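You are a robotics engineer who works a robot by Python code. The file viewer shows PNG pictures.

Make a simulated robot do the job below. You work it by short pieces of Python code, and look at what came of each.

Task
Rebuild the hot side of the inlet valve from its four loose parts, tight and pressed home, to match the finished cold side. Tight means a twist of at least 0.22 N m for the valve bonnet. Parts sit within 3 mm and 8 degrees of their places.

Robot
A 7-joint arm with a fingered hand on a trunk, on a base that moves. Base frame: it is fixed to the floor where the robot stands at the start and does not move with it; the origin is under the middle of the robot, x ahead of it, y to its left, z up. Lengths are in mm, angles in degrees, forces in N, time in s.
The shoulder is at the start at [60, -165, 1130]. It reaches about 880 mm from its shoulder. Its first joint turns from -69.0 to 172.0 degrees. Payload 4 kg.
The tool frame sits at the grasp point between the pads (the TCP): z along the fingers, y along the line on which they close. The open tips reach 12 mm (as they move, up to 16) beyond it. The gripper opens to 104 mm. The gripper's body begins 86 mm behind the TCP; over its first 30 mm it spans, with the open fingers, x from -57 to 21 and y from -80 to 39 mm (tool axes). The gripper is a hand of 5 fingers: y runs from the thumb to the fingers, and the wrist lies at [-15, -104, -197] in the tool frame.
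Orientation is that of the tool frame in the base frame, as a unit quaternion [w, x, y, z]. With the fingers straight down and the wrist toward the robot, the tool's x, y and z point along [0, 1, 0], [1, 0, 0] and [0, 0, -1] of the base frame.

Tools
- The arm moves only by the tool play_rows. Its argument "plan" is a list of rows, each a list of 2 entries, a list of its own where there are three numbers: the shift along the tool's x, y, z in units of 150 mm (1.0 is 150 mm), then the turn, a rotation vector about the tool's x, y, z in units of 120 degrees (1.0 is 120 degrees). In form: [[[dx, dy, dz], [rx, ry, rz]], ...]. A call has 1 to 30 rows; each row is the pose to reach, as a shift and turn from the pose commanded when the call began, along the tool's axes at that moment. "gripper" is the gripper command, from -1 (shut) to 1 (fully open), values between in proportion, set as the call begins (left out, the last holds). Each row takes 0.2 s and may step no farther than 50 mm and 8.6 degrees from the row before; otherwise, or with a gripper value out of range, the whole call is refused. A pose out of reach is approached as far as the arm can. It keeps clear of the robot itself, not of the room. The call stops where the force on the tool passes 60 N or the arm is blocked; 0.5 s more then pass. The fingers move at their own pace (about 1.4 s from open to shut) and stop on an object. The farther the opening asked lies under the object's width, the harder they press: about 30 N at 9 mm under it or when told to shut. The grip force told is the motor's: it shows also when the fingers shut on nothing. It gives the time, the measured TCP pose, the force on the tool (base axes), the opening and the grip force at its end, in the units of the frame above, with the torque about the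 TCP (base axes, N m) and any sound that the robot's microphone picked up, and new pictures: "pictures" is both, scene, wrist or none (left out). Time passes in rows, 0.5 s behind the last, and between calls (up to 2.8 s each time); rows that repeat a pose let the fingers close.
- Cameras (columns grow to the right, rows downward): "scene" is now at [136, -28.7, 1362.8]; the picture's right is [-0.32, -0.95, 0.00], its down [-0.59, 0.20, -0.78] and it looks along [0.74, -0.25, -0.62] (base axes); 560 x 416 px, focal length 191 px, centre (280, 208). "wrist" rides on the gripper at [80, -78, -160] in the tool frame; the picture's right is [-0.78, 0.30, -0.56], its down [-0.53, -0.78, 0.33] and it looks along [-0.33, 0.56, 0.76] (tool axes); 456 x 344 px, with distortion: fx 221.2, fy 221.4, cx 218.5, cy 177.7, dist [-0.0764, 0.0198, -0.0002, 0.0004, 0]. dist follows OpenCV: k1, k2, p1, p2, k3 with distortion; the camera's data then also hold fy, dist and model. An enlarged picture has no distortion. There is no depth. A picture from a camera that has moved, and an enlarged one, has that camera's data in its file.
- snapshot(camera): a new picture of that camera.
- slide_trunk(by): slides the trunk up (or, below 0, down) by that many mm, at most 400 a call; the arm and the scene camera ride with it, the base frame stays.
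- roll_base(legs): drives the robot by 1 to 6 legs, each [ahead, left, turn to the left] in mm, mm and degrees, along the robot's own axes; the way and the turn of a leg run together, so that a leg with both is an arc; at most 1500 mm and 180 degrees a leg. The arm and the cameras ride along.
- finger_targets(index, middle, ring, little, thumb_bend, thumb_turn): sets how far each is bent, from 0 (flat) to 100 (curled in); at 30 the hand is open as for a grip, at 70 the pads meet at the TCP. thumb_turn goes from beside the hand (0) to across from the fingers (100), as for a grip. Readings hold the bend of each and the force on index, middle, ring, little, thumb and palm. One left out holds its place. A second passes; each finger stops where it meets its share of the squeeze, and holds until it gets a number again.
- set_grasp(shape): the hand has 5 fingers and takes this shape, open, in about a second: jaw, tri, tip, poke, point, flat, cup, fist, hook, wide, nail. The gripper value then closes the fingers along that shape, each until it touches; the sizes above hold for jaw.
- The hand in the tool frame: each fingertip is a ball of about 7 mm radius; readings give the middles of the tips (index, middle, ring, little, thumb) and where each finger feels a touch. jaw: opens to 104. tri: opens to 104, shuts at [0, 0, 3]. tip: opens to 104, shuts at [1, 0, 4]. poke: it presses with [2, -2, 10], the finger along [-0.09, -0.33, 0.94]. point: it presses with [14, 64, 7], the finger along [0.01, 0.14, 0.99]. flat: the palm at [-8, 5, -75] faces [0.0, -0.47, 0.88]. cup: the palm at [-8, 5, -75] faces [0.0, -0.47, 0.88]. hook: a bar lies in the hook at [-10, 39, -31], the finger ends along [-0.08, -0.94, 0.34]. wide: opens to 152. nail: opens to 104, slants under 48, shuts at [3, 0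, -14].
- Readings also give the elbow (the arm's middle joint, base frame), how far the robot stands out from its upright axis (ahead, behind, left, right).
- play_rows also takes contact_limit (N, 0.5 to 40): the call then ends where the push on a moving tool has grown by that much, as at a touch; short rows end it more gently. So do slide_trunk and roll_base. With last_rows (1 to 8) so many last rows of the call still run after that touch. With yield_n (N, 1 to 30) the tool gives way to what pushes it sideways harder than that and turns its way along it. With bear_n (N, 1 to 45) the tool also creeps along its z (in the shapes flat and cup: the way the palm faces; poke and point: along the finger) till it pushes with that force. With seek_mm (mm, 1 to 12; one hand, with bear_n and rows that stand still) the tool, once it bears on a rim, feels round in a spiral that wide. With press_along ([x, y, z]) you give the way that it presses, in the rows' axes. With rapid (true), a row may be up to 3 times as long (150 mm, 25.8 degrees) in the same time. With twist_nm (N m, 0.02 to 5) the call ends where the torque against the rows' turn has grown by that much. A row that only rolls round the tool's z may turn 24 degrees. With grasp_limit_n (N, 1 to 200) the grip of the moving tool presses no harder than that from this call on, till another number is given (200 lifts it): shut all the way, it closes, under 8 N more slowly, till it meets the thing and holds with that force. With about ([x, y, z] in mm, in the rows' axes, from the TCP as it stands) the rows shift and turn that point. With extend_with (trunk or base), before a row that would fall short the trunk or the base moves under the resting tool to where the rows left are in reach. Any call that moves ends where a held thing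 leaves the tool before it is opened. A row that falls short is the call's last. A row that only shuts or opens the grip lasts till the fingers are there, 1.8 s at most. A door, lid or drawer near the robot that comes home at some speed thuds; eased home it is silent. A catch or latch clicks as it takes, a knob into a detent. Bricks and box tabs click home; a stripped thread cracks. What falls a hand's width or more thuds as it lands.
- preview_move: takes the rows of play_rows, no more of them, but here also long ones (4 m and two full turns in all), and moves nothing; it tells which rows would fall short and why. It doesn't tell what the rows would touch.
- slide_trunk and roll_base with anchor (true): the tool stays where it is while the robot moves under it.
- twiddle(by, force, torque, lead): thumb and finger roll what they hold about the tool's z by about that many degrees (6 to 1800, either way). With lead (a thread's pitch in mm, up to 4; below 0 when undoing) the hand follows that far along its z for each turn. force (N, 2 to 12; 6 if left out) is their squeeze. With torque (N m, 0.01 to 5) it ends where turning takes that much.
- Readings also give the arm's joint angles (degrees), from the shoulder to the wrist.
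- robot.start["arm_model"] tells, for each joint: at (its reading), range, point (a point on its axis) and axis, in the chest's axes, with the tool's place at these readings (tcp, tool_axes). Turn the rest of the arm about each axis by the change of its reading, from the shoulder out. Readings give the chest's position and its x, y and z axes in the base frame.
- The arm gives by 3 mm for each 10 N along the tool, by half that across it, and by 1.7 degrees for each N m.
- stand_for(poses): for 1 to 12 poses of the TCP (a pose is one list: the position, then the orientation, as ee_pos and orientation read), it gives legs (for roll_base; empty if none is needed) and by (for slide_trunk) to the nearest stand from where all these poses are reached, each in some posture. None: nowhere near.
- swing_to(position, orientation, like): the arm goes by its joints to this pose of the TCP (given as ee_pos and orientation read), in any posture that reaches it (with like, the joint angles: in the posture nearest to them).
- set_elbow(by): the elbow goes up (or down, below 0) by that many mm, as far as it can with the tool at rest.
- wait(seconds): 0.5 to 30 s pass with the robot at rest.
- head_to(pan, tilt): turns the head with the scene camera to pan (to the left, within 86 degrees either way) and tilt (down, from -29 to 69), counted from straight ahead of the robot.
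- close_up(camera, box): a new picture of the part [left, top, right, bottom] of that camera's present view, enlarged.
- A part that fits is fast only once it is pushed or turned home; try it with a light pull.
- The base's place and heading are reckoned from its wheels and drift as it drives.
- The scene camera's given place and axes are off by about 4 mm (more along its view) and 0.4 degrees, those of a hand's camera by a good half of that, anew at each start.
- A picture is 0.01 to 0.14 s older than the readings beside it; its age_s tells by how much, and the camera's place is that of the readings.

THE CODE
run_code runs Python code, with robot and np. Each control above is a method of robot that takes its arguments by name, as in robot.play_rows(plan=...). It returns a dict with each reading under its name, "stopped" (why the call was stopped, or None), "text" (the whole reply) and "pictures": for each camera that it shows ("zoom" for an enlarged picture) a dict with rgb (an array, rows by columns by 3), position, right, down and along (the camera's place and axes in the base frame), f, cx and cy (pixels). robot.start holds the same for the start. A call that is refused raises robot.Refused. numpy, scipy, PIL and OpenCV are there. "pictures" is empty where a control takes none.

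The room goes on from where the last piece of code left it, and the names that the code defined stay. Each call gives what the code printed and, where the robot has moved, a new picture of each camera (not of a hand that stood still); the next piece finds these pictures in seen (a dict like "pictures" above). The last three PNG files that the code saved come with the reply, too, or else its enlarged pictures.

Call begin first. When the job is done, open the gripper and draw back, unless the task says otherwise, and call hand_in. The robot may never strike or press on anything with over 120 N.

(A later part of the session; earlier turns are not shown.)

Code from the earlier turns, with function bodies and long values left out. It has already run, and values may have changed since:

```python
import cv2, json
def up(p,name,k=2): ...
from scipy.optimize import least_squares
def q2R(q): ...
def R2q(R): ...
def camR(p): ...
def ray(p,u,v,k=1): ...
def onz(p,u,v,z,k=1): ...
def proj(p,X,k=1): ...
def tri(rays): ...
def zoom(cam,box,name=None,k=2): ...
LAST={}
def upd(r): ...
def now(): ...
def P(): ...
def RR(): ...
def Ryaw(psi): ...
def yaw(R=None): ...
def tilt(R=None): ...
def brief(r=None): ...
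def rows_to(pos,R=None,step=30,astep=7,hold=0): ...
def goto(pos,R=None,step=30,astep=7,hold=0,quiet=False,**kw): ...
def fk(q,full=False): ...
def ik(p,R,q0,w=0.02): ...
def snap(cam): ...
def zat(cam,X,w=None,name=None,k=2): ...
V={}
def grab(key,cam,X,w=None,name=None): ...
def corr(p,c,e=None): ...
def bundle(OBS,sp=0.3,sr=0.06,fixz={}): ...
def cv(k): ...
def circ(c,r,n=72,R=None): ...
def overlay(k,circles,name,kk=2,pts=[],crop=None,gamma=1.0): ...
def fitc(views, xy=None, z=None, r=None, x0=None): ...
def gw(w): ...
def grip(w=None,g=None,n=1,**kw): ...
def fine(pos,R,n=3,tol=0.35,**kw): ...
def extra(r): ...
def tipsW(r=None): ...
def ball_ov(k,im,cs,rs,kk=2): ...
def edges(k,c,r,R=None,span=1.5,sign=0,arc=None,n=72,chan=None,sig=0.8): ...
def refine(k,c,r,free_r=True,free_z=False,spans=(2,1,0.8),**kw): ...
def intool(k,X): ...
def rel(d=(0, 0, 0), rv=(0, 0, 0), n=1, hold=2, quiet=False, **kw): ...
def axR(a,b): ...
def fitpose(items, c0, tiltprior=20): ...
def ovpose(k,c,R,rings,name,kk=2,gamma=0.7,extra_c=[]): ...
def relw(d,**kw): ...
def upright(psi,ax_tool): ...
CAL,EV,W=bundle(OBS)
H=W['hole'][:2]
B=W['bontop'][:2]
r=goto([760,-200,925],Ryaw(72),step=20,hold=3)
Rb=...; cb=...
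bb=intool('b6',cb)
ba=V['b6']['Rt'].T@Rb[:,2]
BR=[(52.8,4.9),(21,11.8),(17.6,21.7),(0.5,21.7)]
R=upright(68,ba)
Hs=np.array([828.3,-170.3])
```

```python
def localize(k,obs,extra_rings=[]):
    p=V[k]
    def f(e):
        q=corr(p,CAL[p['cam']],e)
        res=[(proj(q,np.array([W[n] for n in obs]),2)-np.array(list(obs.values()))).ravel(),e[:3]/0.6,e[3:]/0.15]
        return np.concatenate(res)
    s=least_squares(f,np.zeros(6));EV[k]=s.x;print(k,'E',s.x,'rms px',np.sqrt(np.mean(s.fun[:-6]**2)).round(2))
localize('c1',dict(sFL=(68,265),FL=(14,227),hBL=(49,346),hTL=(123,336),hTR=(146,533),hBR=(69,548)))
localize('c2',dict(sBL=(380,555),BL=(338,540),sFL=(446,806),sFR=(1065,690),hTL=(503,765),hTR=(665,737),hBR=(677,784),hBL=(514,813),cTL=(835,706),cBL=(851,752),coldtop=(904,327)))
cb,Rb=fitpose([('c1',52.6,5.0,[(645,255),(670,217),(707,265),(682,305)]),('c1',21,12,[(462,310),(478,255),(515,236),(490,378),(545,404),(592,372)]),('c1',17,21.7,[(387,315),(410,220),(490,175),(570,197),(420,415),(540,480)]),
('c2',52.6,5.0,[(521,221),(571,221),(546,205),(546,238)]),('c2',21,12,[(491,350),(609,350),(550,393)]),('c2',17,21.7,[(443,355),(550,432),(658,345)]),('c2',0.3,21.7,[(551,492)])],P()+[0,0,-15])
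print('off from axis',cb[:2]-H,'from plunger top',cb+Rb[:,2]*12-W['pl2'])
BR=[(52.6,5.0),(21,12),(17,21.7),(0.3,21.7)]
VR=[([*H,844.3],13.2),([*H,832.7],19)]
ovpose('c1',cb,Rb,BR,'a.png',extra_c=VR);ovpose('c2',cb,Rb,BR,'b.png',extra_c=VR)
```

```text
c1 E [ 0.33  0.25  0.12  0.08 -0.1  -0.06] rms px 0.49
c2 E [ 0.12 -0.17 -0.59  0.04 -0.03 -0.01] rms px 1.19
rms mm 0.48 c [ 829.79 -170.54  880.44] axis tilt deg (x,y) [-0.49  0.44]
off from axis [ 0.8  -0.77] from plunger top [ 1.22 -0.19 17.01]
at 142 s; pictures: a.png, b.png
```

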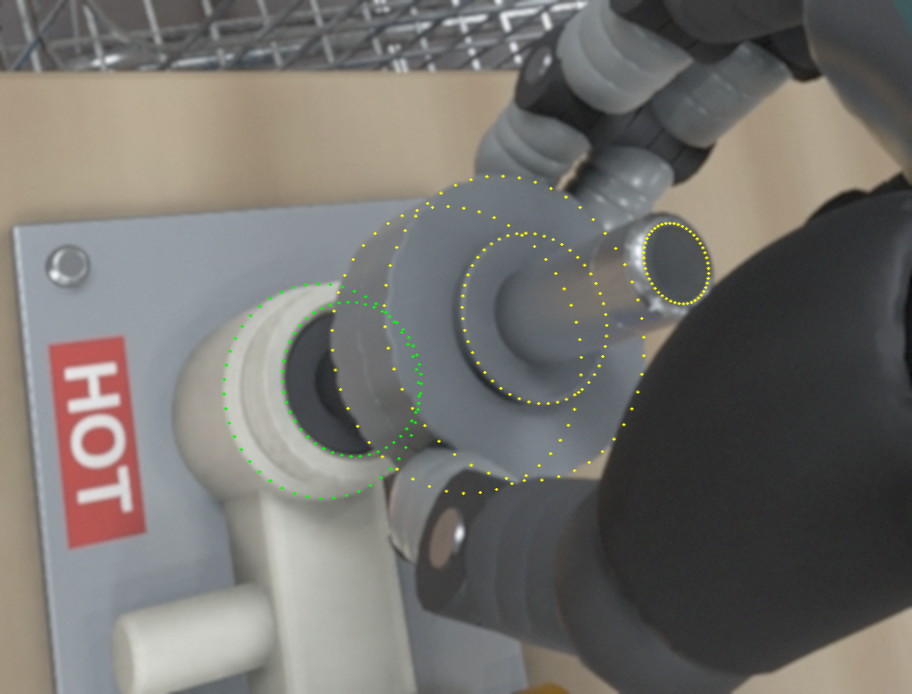

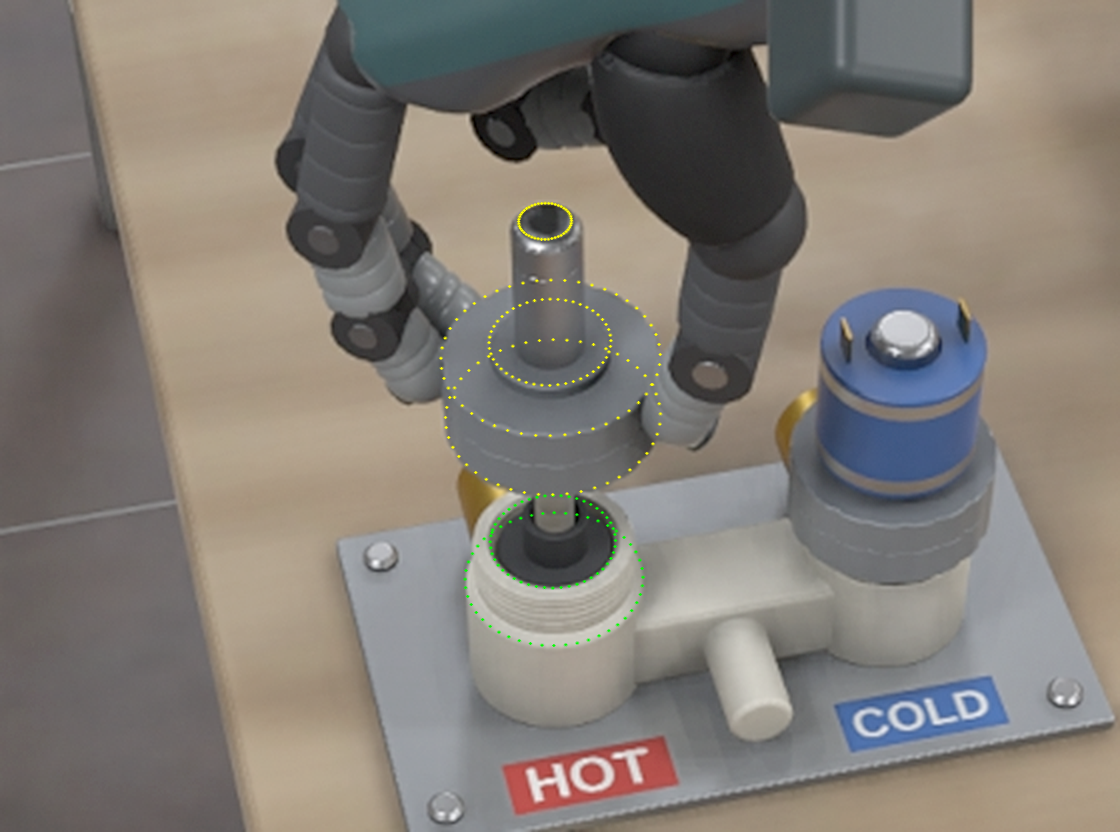

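```python
relw([-1.0,0.4,-3],n=2,hold=1)
r=relw([0,0,-28],n=20,hold=1,contact_limit=3.0);extra(r)
r=now();brief();extra(r)
grab('c3','wrist',[*H,860],w=150,name='a.png');grab('c4','scene',[*H,865],w=66,name='b.png');
```

```text
t 142.9 pos [830.6, -168.7, 891.7] yaw 68.0 tilt [-0.13 -0.09] F [0.5, -0.4, 0.1] M [-0.01, -0.01, 0.01] w 36.7 g 12.1 ff [6.3, 6.3, 0.0, 0.0, 11.9, 0.0] stop None
t 147.6 pos [830.1, -167.7, 862.3] yaw 68.0 tilt [-0.7   0.02] F [0.0, 0.3, -0.3] M [0.03, -0.03, 0.02] w 37.0 g 12.2 ff [6.3, 6.2, 0.1, 0.0, 11.8, 0.0] stop None
['bend: [57.0, 57.0, 100.0, 100.0, 55.0, 100.0]', 'fingertips: [[8.2, 23.9, 4.8], [-8.1, 24.5, 3.5], [-24.7, -3.8, -65.9], [-37.1, -6.3, -70.7], [0.9, -27.3, 2.8]]', 'touch: [[7.0, 19.8, 4.2], [-6.6, 19.7, 4.0], -, -, [-0.8, -22.0, 2.3]]', 'joint angles: [74.1, 31.4, -78.1, 83.3, 88.9, -57.0, -21.0]', "joints allow a turn about the tool's z of: [200.0, -90.0]"]
t 148.1 pos [830.0, -167.6, 862.1] yaw 68.0 tilt [-0.7   0.02] F [0.4, -0.7, -0.3] M [-0.03, -0.03, 0.01] w 37.0 g 12.0 ff [6.3, 6.1, 0.0, 0.0, 11.7, 0.0] stop None
['mean force: [0.34, -0.12, -0.82]', 'bend: [57.0, 57.0, 100.0, 100.0, 55.0, 100.0]', 'fingertips: [[8.2, 23.9, 4.8], [-8.1, 24.5, 3.5], [-24.7, -3.8, -65.9], [-37.1, -6.3, -70.7], [0.9, -27.3, 2.8]]', 'touch: [[5.5, 20.2, 3.3], [-6.9, 19.7, 3.7], -, -, [0.0, -22.3, 3.1]]', 'joint angles: [74.1, 31.4, -78.0, 83.3, 88.9, -57.1, -21.1]']
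at 148 s; pictures: scene, wrist, a.png, b.png
```

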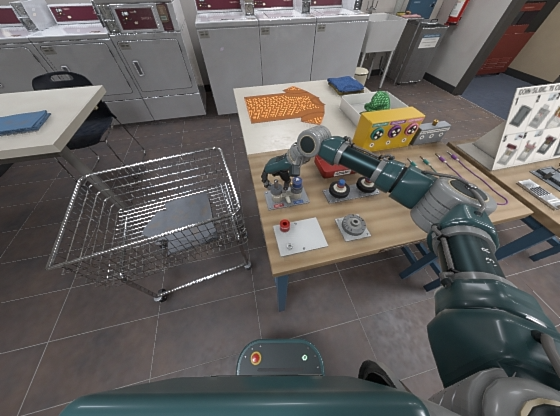

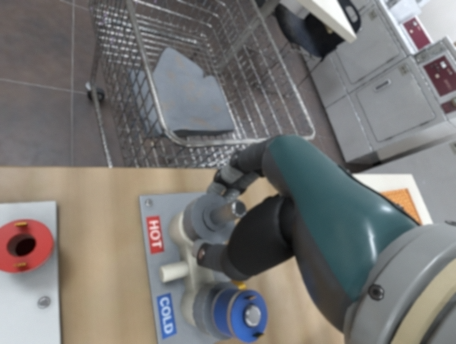

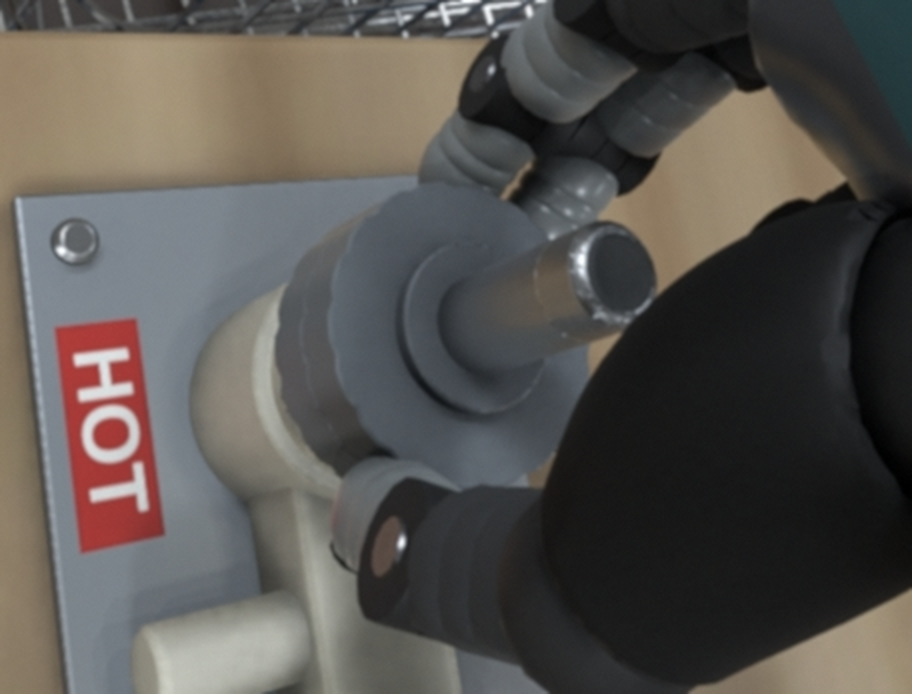

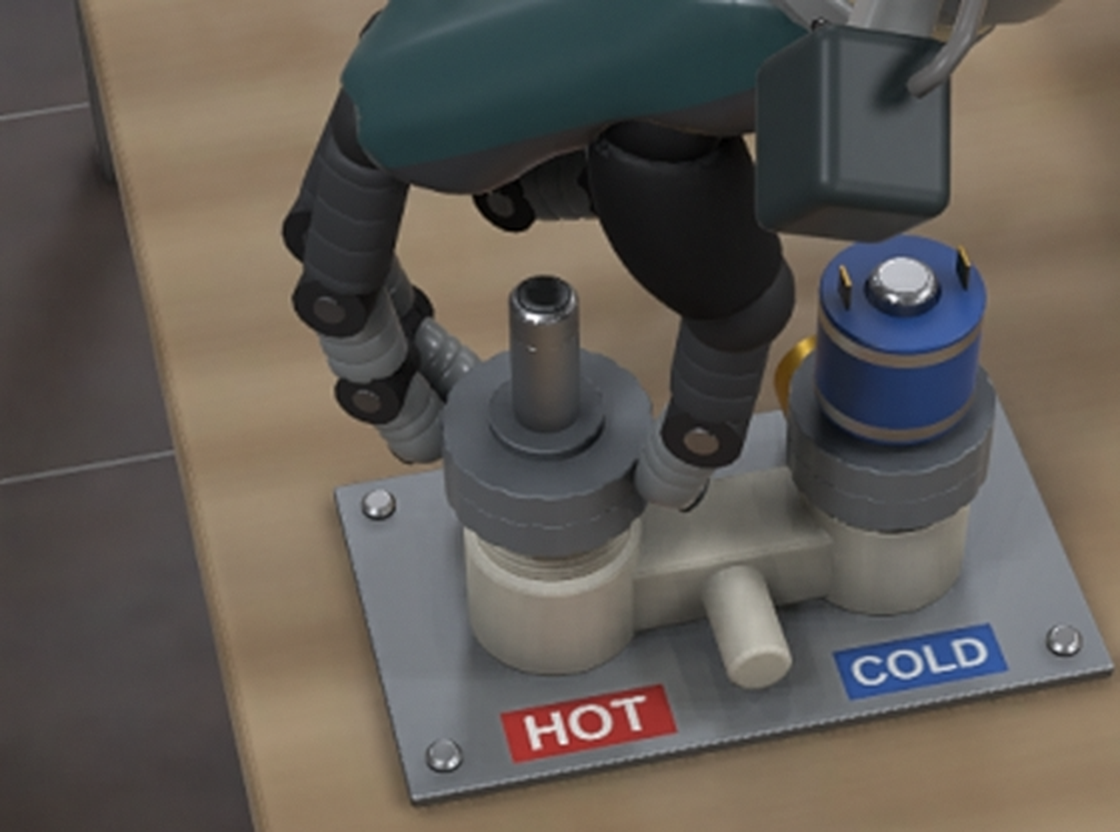

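```python
localize('c3',dict(sFL=(74,241),FL=(16,197),hBL=(55,327),hTL=(136,318),hTR=(164,535),hBR=(81,552)))
localize('c4',dict(sBL=(378,502),BL=(335,488),sFL=(444,754),sFR=(1063,638),hTL=(501,713),hTR=(663,685),hBR=(675,732),hBL=(512,761),cTL=(833,654),cBL=(849,700),coldtop=(903,274)))
cb,Rb=fitpose([('c3',52.6,5.0,[(588,265),(612,227),(650,275),(624,314)]),('c3',21,12,[(405,318),(421,263),(458,245),(433,386),(488,413),(535,381)]),('c3',17,21.7,[(329,323),(353,228),(433,184),(513,206),(363,423),(483,489)]),
('c4',52.6,5.0,[(520,293),(568,293),(544,277),(544,310)]),('c4',21,12,[(490,415),(605,415),(548,454)]),('c4',17,21.7,[(443,425),(548,499),(653,415)]),('c4',0.3,21.7,[(549,557)])],P()+[0,0,-15])
print('off from axis',cb[:2]-H,intool('c3',cb))
ovpose('c3',cb,Rb,BR,'a.png',extra_c=VR);ovpose('c4',cb,Rb,BR,'b.png',extra_c=VR)
```

```text
c3 E [-0.12  0.08  0.46  0.08 -0.   -0.07] rms px 0.82
c4 E [ 0.08 -0.07 -0.49  0.02 -0.02  0.  ] rms px 1.21
rms mm 0.37 c [ 827.42 -169.65  848.93] axis tilt deg (x,y) [0.41 0.31]
off from axis [-1.56  0.12] [ 1.47 -2.81 13.19]
at 148 s; pictures: a.png, b.png
```

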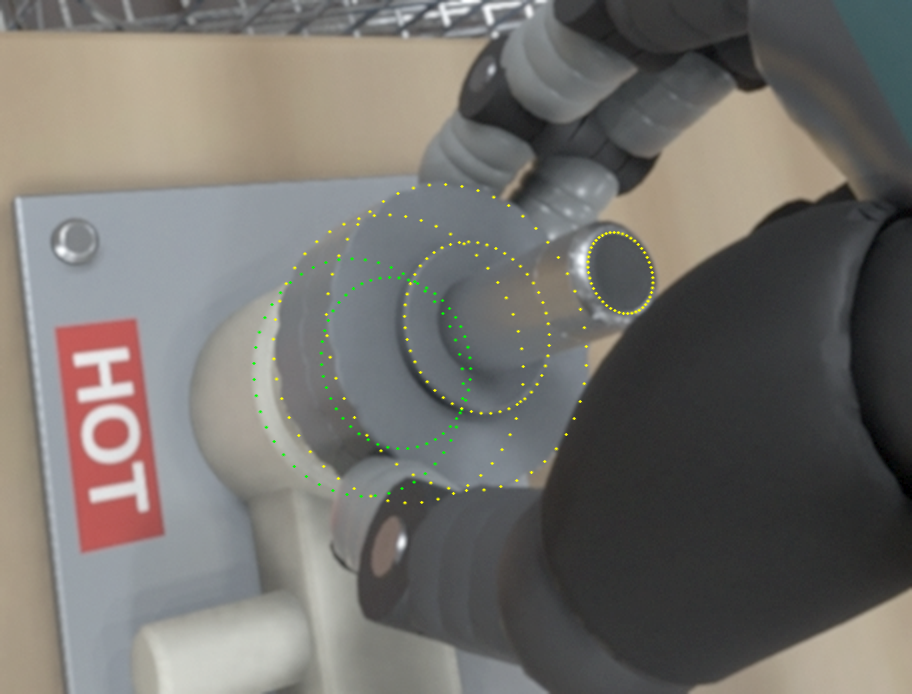

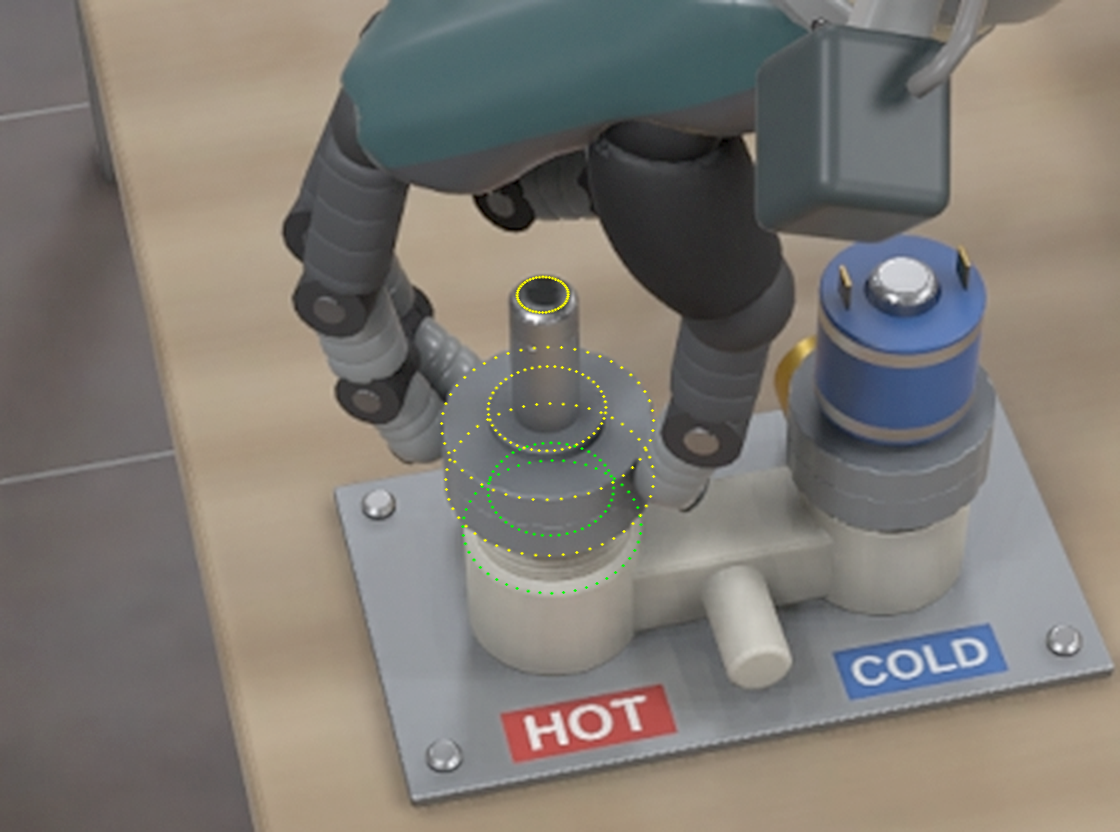

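```python
relw([1.0,-0.2,-1],n=1,hold=1)
r=relw([0,0,-12],n=15,hold=0,contact_limit=4.0);extra(r)
r=now();brief();extra(r)
grab('c5','wrist',[*H,855],w=150,name='a.png');grab('c6','scene',[*H,860],w=66,name='b.png');
```

```text
t 148.5 pos [830.7, -168.9, 863.2] yaw 68.0 tilt [-0.7   0.02] F [0.0, -0.8, 0.1] M [-0.02, -0.01, 0.02] w 37.0 g 12.0 ff [6.4, 6.1, 0.1, 0.0, 11.8, 0.1] stop None
t 151.8 pos [829.7, -167.6, 853.9] yaw 68.0 tilt [-0.7   0.02] F [-1.0, 0.1, 0.9] M [0.0, 0.01, -0.01] w 38.1 g 11.9 ff [5.3, 6.2, 0.1, 0.0, 11.8, 0.0] stop stopped in row 14: the force on the tool changed by as much as was asked; the commanded pose now lies on the row's line, as far along as the tool got
['bend: [57.0, 58.0, 100.0, 100.0, 55.0, 100.0]', 'fingertips: [[7.4, 24.5, 4.1], [-9.7, 23.7, 3.0], [-24.7, -3.8, -65.9], [-37.1, -6.3, -70.7], [-0.6, -29.0, 2.8]]', 'touch: [[5.8, 20.0, 3.4], [-7.3, 18.5, 2.8], -, -, [-0.4, -23.4, 3.2]]', 'joint angles: [73.2, 31.1, -78.0, 82.6, 88.6, -56.6, -21.7]', "joints allow a turn about the tool's z of: [200.0, -90.0]", "stopped in row 14: the force on the tool changed by as much as was asked; the commanded pose now lies on the row's line, as far along as the tool got"]
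t 152.3 pos [829.7, -167.6, 853.8] yaw 68.0 tilt [-0.7   0.02] F [-0.2, -1.0, 1.4] M [-0.02, 0.0, -0.01] w 38.1 g 12.0 ff [5.4, 6.1, 0.0, 0.0, 11.7, 0.0] stop None
['mean force: [-0.26, -0.57, 1.04]', 'bend: [57.0, 58.0, 100.0, 100.0, 55.0, 100.0]', 'fingertips: [[7.4, 24.5, 4.1], [-9.7, 23.7, 3.0], [-24.7, -3.8, -65.9], [-37.1, -6.3, -70.7], [-0.6, -29.0, 2.8]]', 'touch: [[5.8, 20.6, 3.4], [-7.8, 18.8, 2.5], -, -, [-1.3, -23.1, 3.3]]', 'joint angles: [73.2, 31.1, -78.0, 82.6, 88.6, -56.6, -21.7]']
at 152 s; pictures: scene, wrist, a.png, b.png
```

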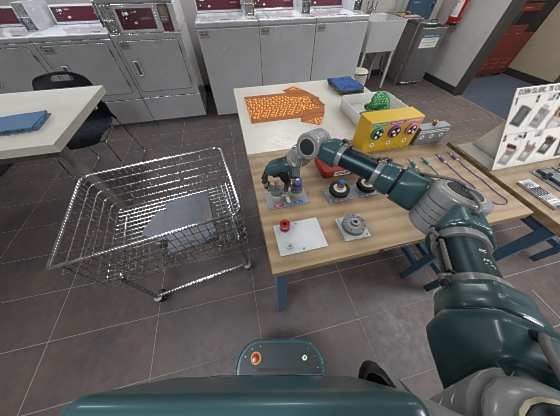

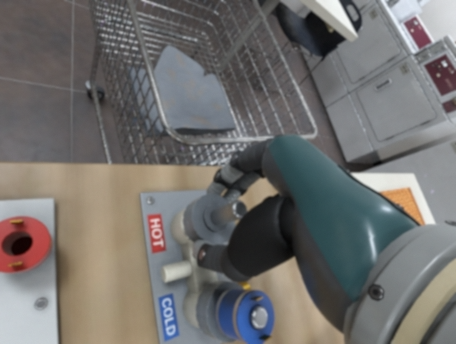

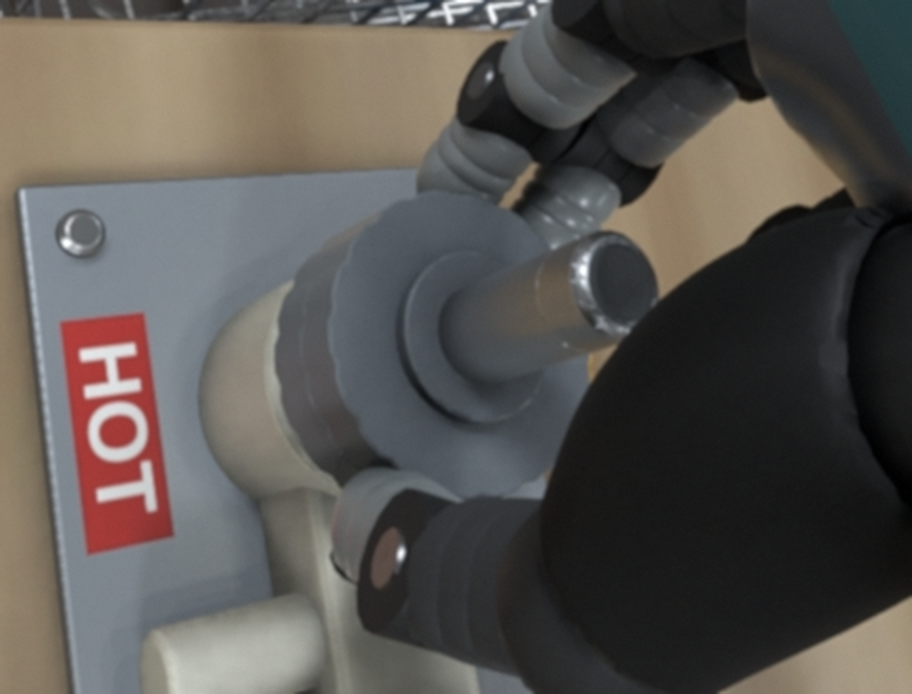

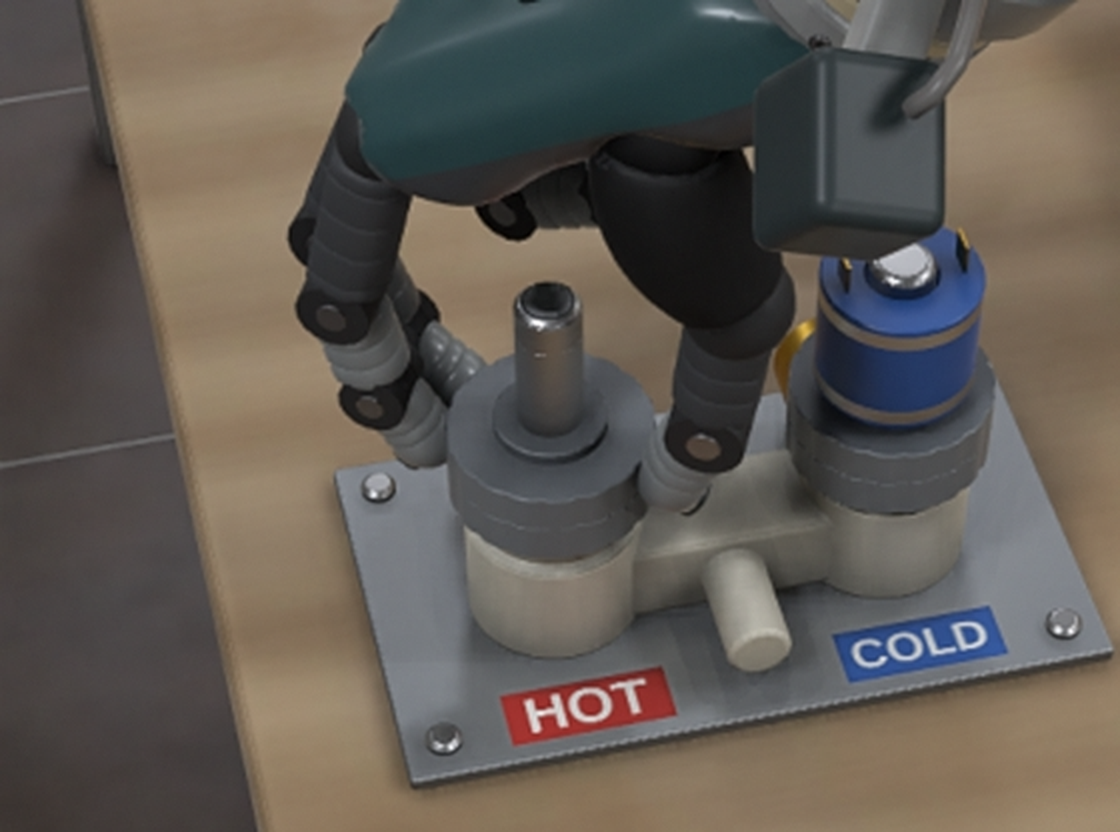

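```python
def turn(deg,step=6,about=(0,0,0),dz=0,hold=1,**kw):
    n=int(np.ceil(abs(deg)/step))
    rows=[[[0,0,dz*i/n/150],[0,0,deg*i/n/120]] for i in range(1,n+1)]
    r=upd(robot.play_rows(plan=rows+[rows[-1]]*hold,about=[float(a) for a in about],**kw));brief(r);return r
r=turn(80,step=5,about=(0.3,-2.5,0),bear_n=4,twist_nm=0.15);extra(r)
r=now();brief();extra(r)
grab('c7','wrist',[*H,855],w=150,name='a.png');grab('c8','scene',[*H,860],w=90,name='b.png');
```

```text
t 155.8 pos [832.0, -170.0, 853.8] yaw -11.8 tilt [-0.38  0.28] F [-3.9, 1.5, 4.5] M [0.03, 0.03, 0.02] w 36.7 g 12.3 ff [5.1, 4.7, 0.0, 0.0, 12.7, 0.0] stop None
['bend: [58.0, 58.0, 100.0, 100.0, 55.0, 100.0]', 'fingertips: [[8.6, 22.9, 3.7], [-9.2, 23.0, 3.1], [-24.7, -3.8, -65.9], [-37.1, -6.3, -70.7], [-0.6, -29.0, 2.8]]', 'touch: [[6.5, 18.9, 4.0], [-7.0, 18.8, 3.0], -, -, [0.3, -23.1, 3.1]]', 'joint angles: [70.5, 22.9, -78.8, 95.3, 36.3, -88.9, 80.5]', "joints allow a turn about the tool's z of: [120.0, -160.0]"]
t 156.3 pos [832.0, -170.1, 853.8] yaw -11.8 tilt [-0.38  0.28] F [-3.9, 0.8, 4.0] M [-0.01, 0.04, 0.02] w 36.7 g 12.2 ff [5.2, 4.5, 0.0, 0.0, 13.0, 0.0] stop None
['mean force: [-3.65, 1.18, 4.5]', 'bend: [58.0, 58.0, 100.0, 100.0, 55.0, 100.0]', 'fingertips: [[8.6, 22.9, 3.7], [-9.2, 23.0, 3.1], [-24.7, -3.8, -65.9], [-37.1, -6.3, -70.7], [-0.6, -29.0, 2.8]]', 'touch: [[7.2, 19.5, 4.6], [-7.1, 19.1, 3.6], -, -, [-0.2, -22.6, 3.4]]', 'joint angles: [70.5, 22.9, -78.8, 95.2, 36.2, -89.0, 80.5]']
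at 156 s; pictures: scene, wrist, a.png, b.png
```

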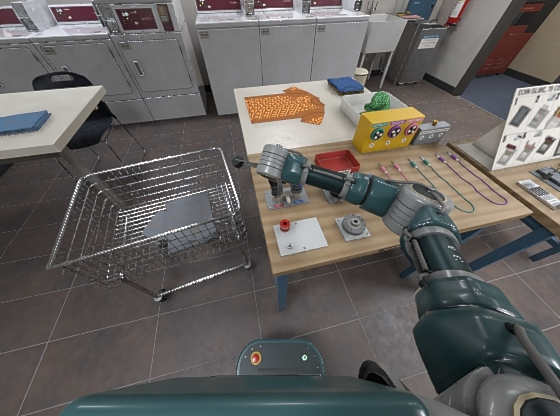

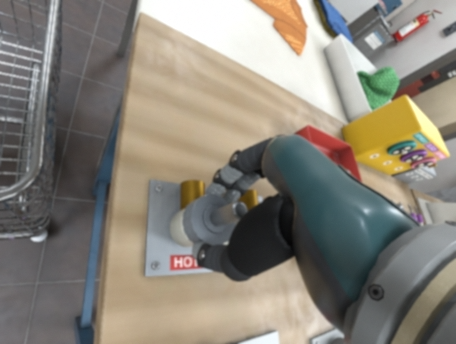

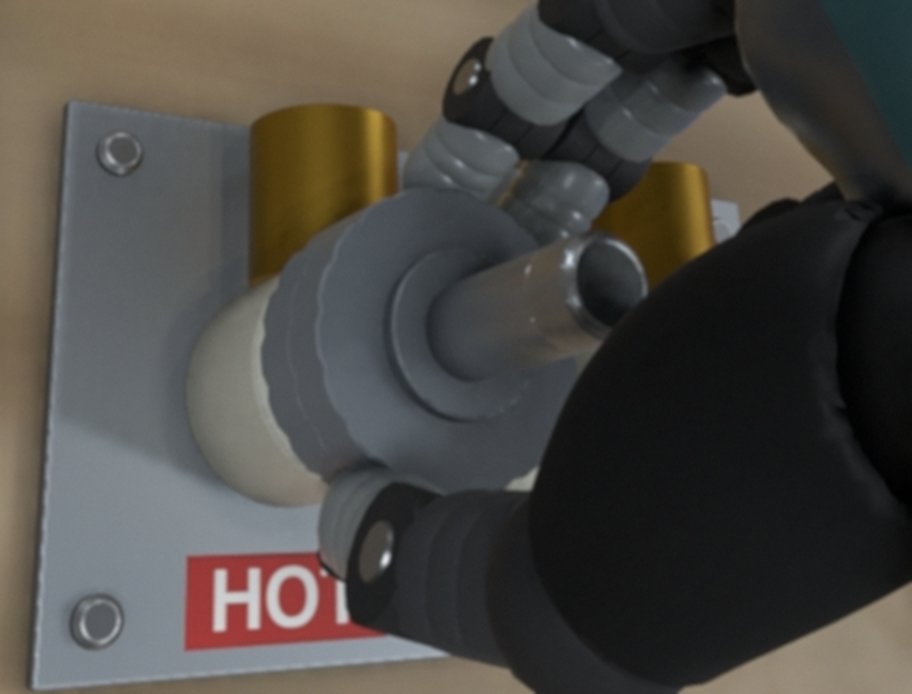

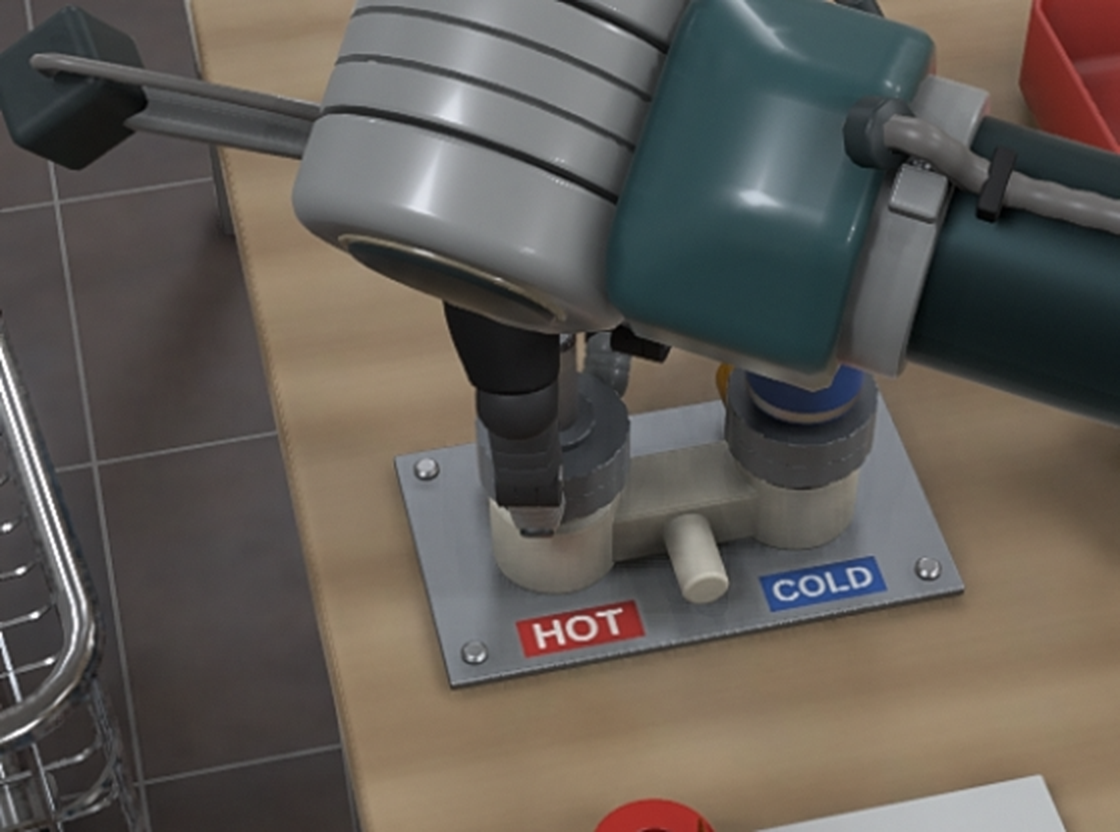

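```python
def back(z,psi=68,w=54):
    grip(w)
    goto([H[0]+0.5,H[1]+0.5,z],Ryaw(psi),astep=8,hold=2,contact_limit=None) if False else goto([H[0]+0.5,H[1]+0.5,z],Ryaw(psi),astep=8,hold=2)
back(853.5)
grab('d1','wrist',[*H,855],w=150,name='a.png');grab('d2','scene',[835,-205,860],w=56,name='b.png');
```

```text
t 158.9 pos [829.7, -169.8, 854.4] yaw -11.8 tilt [-0.54  0.3 ] F [0.6, -0.1, 0.1] M [-0.01, 0.01, 0.03] w 54.0 g 0.0 ff [0.1, 0.1, 0.1, 0.0, 0.0, 0.0] stop None
   tips [8.6, 33.9, 4.3] [-0.2, -34.4, 2.9]
t 161.5 pos [832.2, -171.8, 852.6] yaw 67.9 tilt [-0.04 -0.23] F [0.1, 0.1, 0.8] M [0.02, 0.0, -0.01] w 54.0 g 0.0 ff [0.1, 0.0, 0.0, 0.0, 0.0, 0.0] stop None
at 161 s; pictures: scene, wrist, a.png, b.png
```

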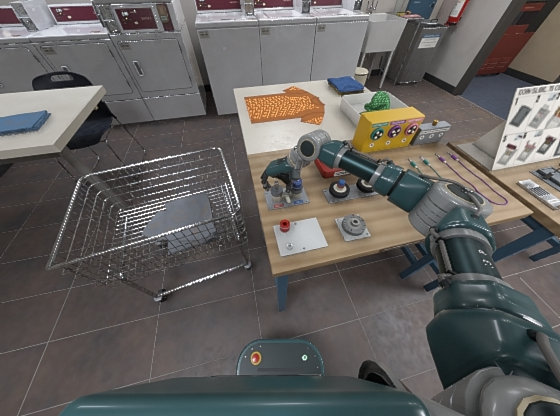

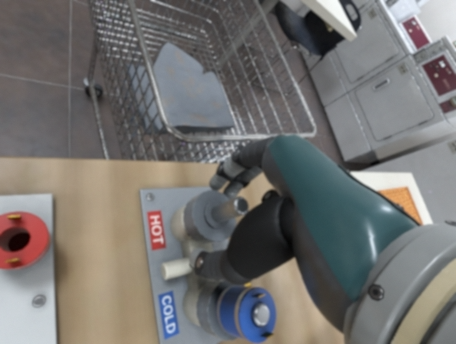

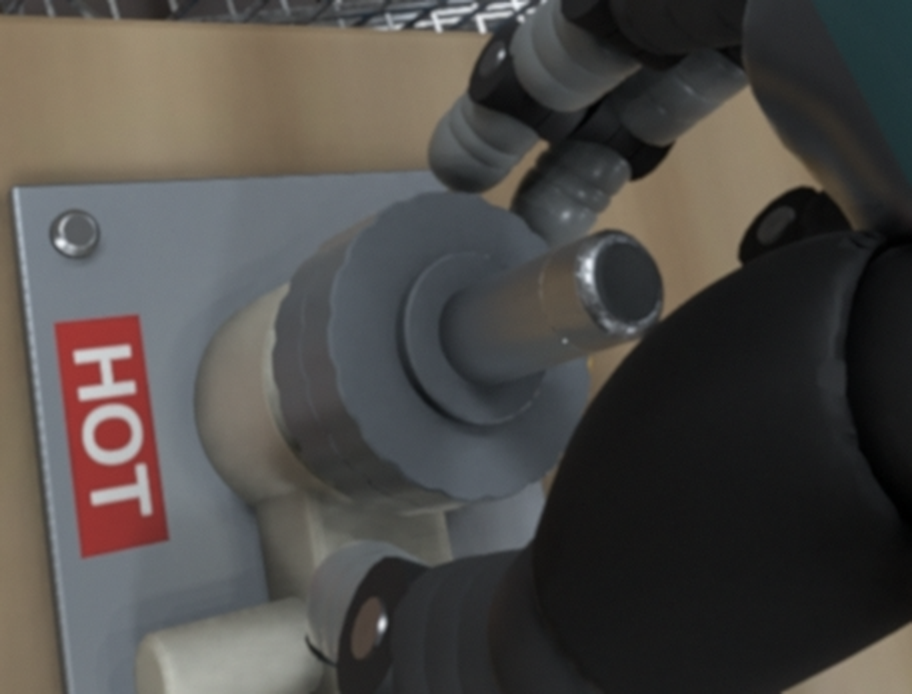

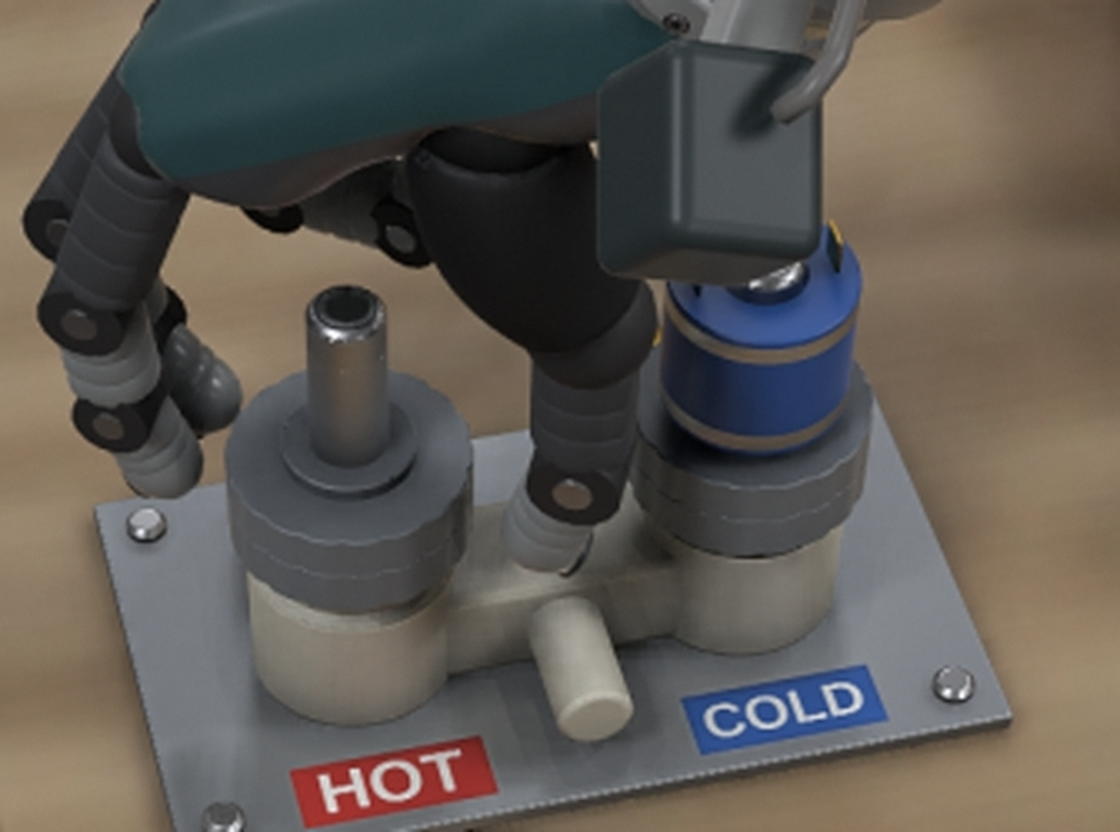

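```python
def tubez(k):
    # tube top height from a scene picture, taking the tube to stand on the port's axis
    p=V[k];ref=V['d2'];g=cv2.cvtColor(p['rgb'],cv2.COLOR_RGB2GRAY);g0=cv2.cvtColor(ref['rgb'],cv2.COLOR_RGB2GRAY)
    def match(x,y,hw,hh):
        t=g0[y-hh:y+hh+1,x-hw:x+hw+1];m=cv2.matchTemplate(g,t,cv2.TM_CCOEFF_NORMED);_,s,_,(i,j)=cv2.minMaxLoc(m)
        dx=0.5*(m[j,i-1]-m[j,i+1])/(m[j,i-1]-2*m[j,i]+m[j,i+1]);dy=0.5*(m[j-1,i]-m[j+1,i])/(m[j-1,i]-2*m[j,i]+m[j+1,i])
        return np.array([i+dx+hw-x,j+dy+hh-y])*2,s
    a,s1=match(173,162,19,18);b,s2=match(197,390,45,20)
    d=a-b;u,v=np.array([346,307])+d
    zs=np.linspace(880,900,401);uv=proj(cv('d2'),np.c_[np.tile(H,(401,1)),zs],2);i=np.argmin(np.abs(uv[:,1]-v))
    return round(zs[i],2),round(u-uv[i,0],1),round(s1,2),round(s2,2)
localize('d2',dict(sBL=(146,523),BL=(95,507),sFR=(954,683),hTL=(291,770),hTR=(483,736),hBR=(497,793),hBL=(305,827),cTL=(682,697),cBL=(701,753)))
print(tubez('d2'))
def center(z,psi=68,n=2):
    for i in range(n):
        t=np.array([H[0]+0.4,H[1]+0.6,z])
        if np.linalg.norm(t-P())<0.7 and abs(yaw()-psi)<1: break
        goto(t,Ryaw(psi),astep=8,hold=2,quiet=True)
    brief()
def stroke(z,deg=85,g=12,tw=0.15,push=4,step=5):
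    center(z)
    grip(g=-1,n=3,grasp_limit_n=g)
    r=turn(deg,step=step,about=(0,-1,0),bear_n=push,twist_nm=tw)
    if 'sound' in r['text']: extra(r)
    return r
for i in range(3):
    r=stroke(852.5)
    if r['stopped']: extra(r);break
    grip(54);center(852.5,n=1)
    grab('e','scene',[835,-205,860],w=56,name='a.png');print('tube top',tubez('e'))
```

```text
d2 E [-0.18  0.06 -0.15  0.05 -0.   -0.03] rms px 0.93
(np.float64(893.55), np.float64(2.8), 1.0, 1.0)
t 162.8 pos [827.7, -168.6, 851.8] yaw 68.3 tilt [-0.05  0.36] F [0.5, -0.3, -0.1] M [0.07, 0.02, 0.0] w 54.0 g 0.1 ff [0.1, 0.0, 0.0, 0.0, 0.1, 0.0] stop None
t 164.7 pos [827.8, -168.3, 851.7] yaw 68.3 tilt [-0.05  0.36] F [0.6, 0.9, -0.1] M [0.03, 0.01, -0.02] w 37.4 g 12.1 ff [5.9, 6.3, 0.1, 0.0, 11.2, 0.1] stop None
   tips [9.5, 24.0, 3.7] [0.1, -26.7, 2.9]
t 168.7 pos [829.3, -168.8, 850.2] yaw -16.7 tilt [0.35 0.69] F [1.0, 5.3, 5.8] M [0.01, 0.0, 0.03] w 36.7 g 12.0 ff [6.9, 5.3, 0.0, 0.1, 11.1, 0.0] stop None
t 171.1 pos [828.1, -167.1, 850.8] yaw -16.8 tilt [0.32 0.53] F [-0.1, -0.5, 0.8] M [-0.03, -0.03, -0.02] w 54.0 g 0.1 ff [0.1, 0.0, 0.1, 0.1, 0.1, 0.0] stop None
   tips [7.7, 34.3, 3.5] [0.0, -35.8, 3.1]
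t 174.8 pos [829.4, -173.2, 847.7] yaw 68.0 tilt [-0.16 -0.2 ] F [0.7, -0.3, 0.1] M [-0.03, -0.02, 0.05] w 53.8 g 0.1 ff [0.0, 0.0, 0.0, 0.0, 0.0, 0.0] stop None
tube top (np.float64(892.9), np.float64(2.7), 0.94, 1.0)
t 175.5 pos [829.7, -169.5, 852.7] yaw 68.0 tilt [-0.18 -0.32] F [-1.0, 0.1, -0.2] M [-0.02, 0.01, -0.01] w 53.8 g 0.1 ff [0.0, 0.0, 0.0, 0.0, 0.1, 0.1] stop None
t 177.2 pos [829.8, -169.7, 853.1] yaw 68.0 tilt [-0.18 -0.32] F [0.5, 0.2, 0.4] M [0.02, 0.02, -0.02] w 37.4 g 12.0 ff [5.8, 5.2, 0.0, 0.0, 10.8, 0.0] stop None
   tips [8.6, 25.0, 3.6] [-0.3, -26.4, 3.6]
t 181.1 pos [828.6, -170.3, 853.3] yaw -17.0 tilt [-0.02 -0.16] F [-0.9, -0.3, 3.8] M [0.0, 0.05, 0.04] w 36.8 g 12.2 ff [5.9, 5.2, 0.0, 0.0, 12.8, 0.0] stop None
t 183.6 pos [828.3, -170.1, 853.6] yaw -17.0 tilt [-0.12 -0.23] F [0.0, 0.1, 0.2] M [0.01, 0.01, 0.02] w 53.6 g 0.1 ff [0.0, 0.0, 0.1, 0.0, 0.0, 0.1] stop None
   tips [9.6, 34.0, 3.8] [-0.2, -35.1, 3.3]
t 186.4 pos [831.3, -169.1, 850.4] yaw 68.1 tilt [ 0.11 -0.02] F [0.0, -0.5, -0.7] M [-0.03, 0.0, -0.01] w 53.6 g 0.1 ff [0.0, 0.0, 0.1, 0.0, 0.0, 0.0] stop None
tube top (np.float64(892.75), np.float64(2.9), 0.94, 1.0)
t 187.8 pos [829.9, -169.2, 854.4] yaw 68.1 tilt [ 0.11 -0.02] F [-0.2, 0.0, 0.6] M [0.03, 0.0, -0.02] w 53.6 g 0.0 ff [0.1, 0.1, 0.1, 0.1, 0.1, 0.0] stop None
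t 189.7 pos [829.9, -169.4, 854.2] yaw 68.1 tilt [0.13 0.09] F [0.6, 0.0, 0.5] M [0.02, -0.04, 0.07] w 36.2 g 11.8 ff [5.7, 5.0, 0.0, 0.1, 10.6, 0.0] stop None
   tips [9.0, 25.3, 4.1] [0.1, -27.1, 2.5]
t 193.7 pos [829.4, -169.5, 852.7] yaw -17.2 tilt [-0.07  0.09] F [-0.8, -1.7, 2.5] M [0.0, 0.01, 0.03] w 36.1 g 12.1 ff [5.7, 5.8, 0.0, 0.0, 11.6, 0.0] stop None
t 195.2 pos [830.8, -168.8, 851.0] yaw -17.2 tilt [-0.48  0.07] F [0.0, 0.3, 1.0] M [-0.02, -0.01, 0.03] w 53.4 g 0.2 ff [0.1, 0.0, 0.0, 0.0, 0.1, 0.1] stop None
   tips [8.7, 34.9, 4.1] [-0.2, -34.3, 2.9]
t 198.1 pos [829.4, -170.0, 852.7] yaw 68.1 tilt [0.13 0.09] F [0.3, 0.4, -0.2] M [-0.01, 0.02, 0.03] w 53.4 g 0.1 ff [0.0, 0.0, 0.0, 0.0, 0.0, 0.1] stop None
tube top (np.float64(892.3), np.float64(2.3), 0.93, 0.97)
at 198 s; pictures: scene, wrist, a.png
```

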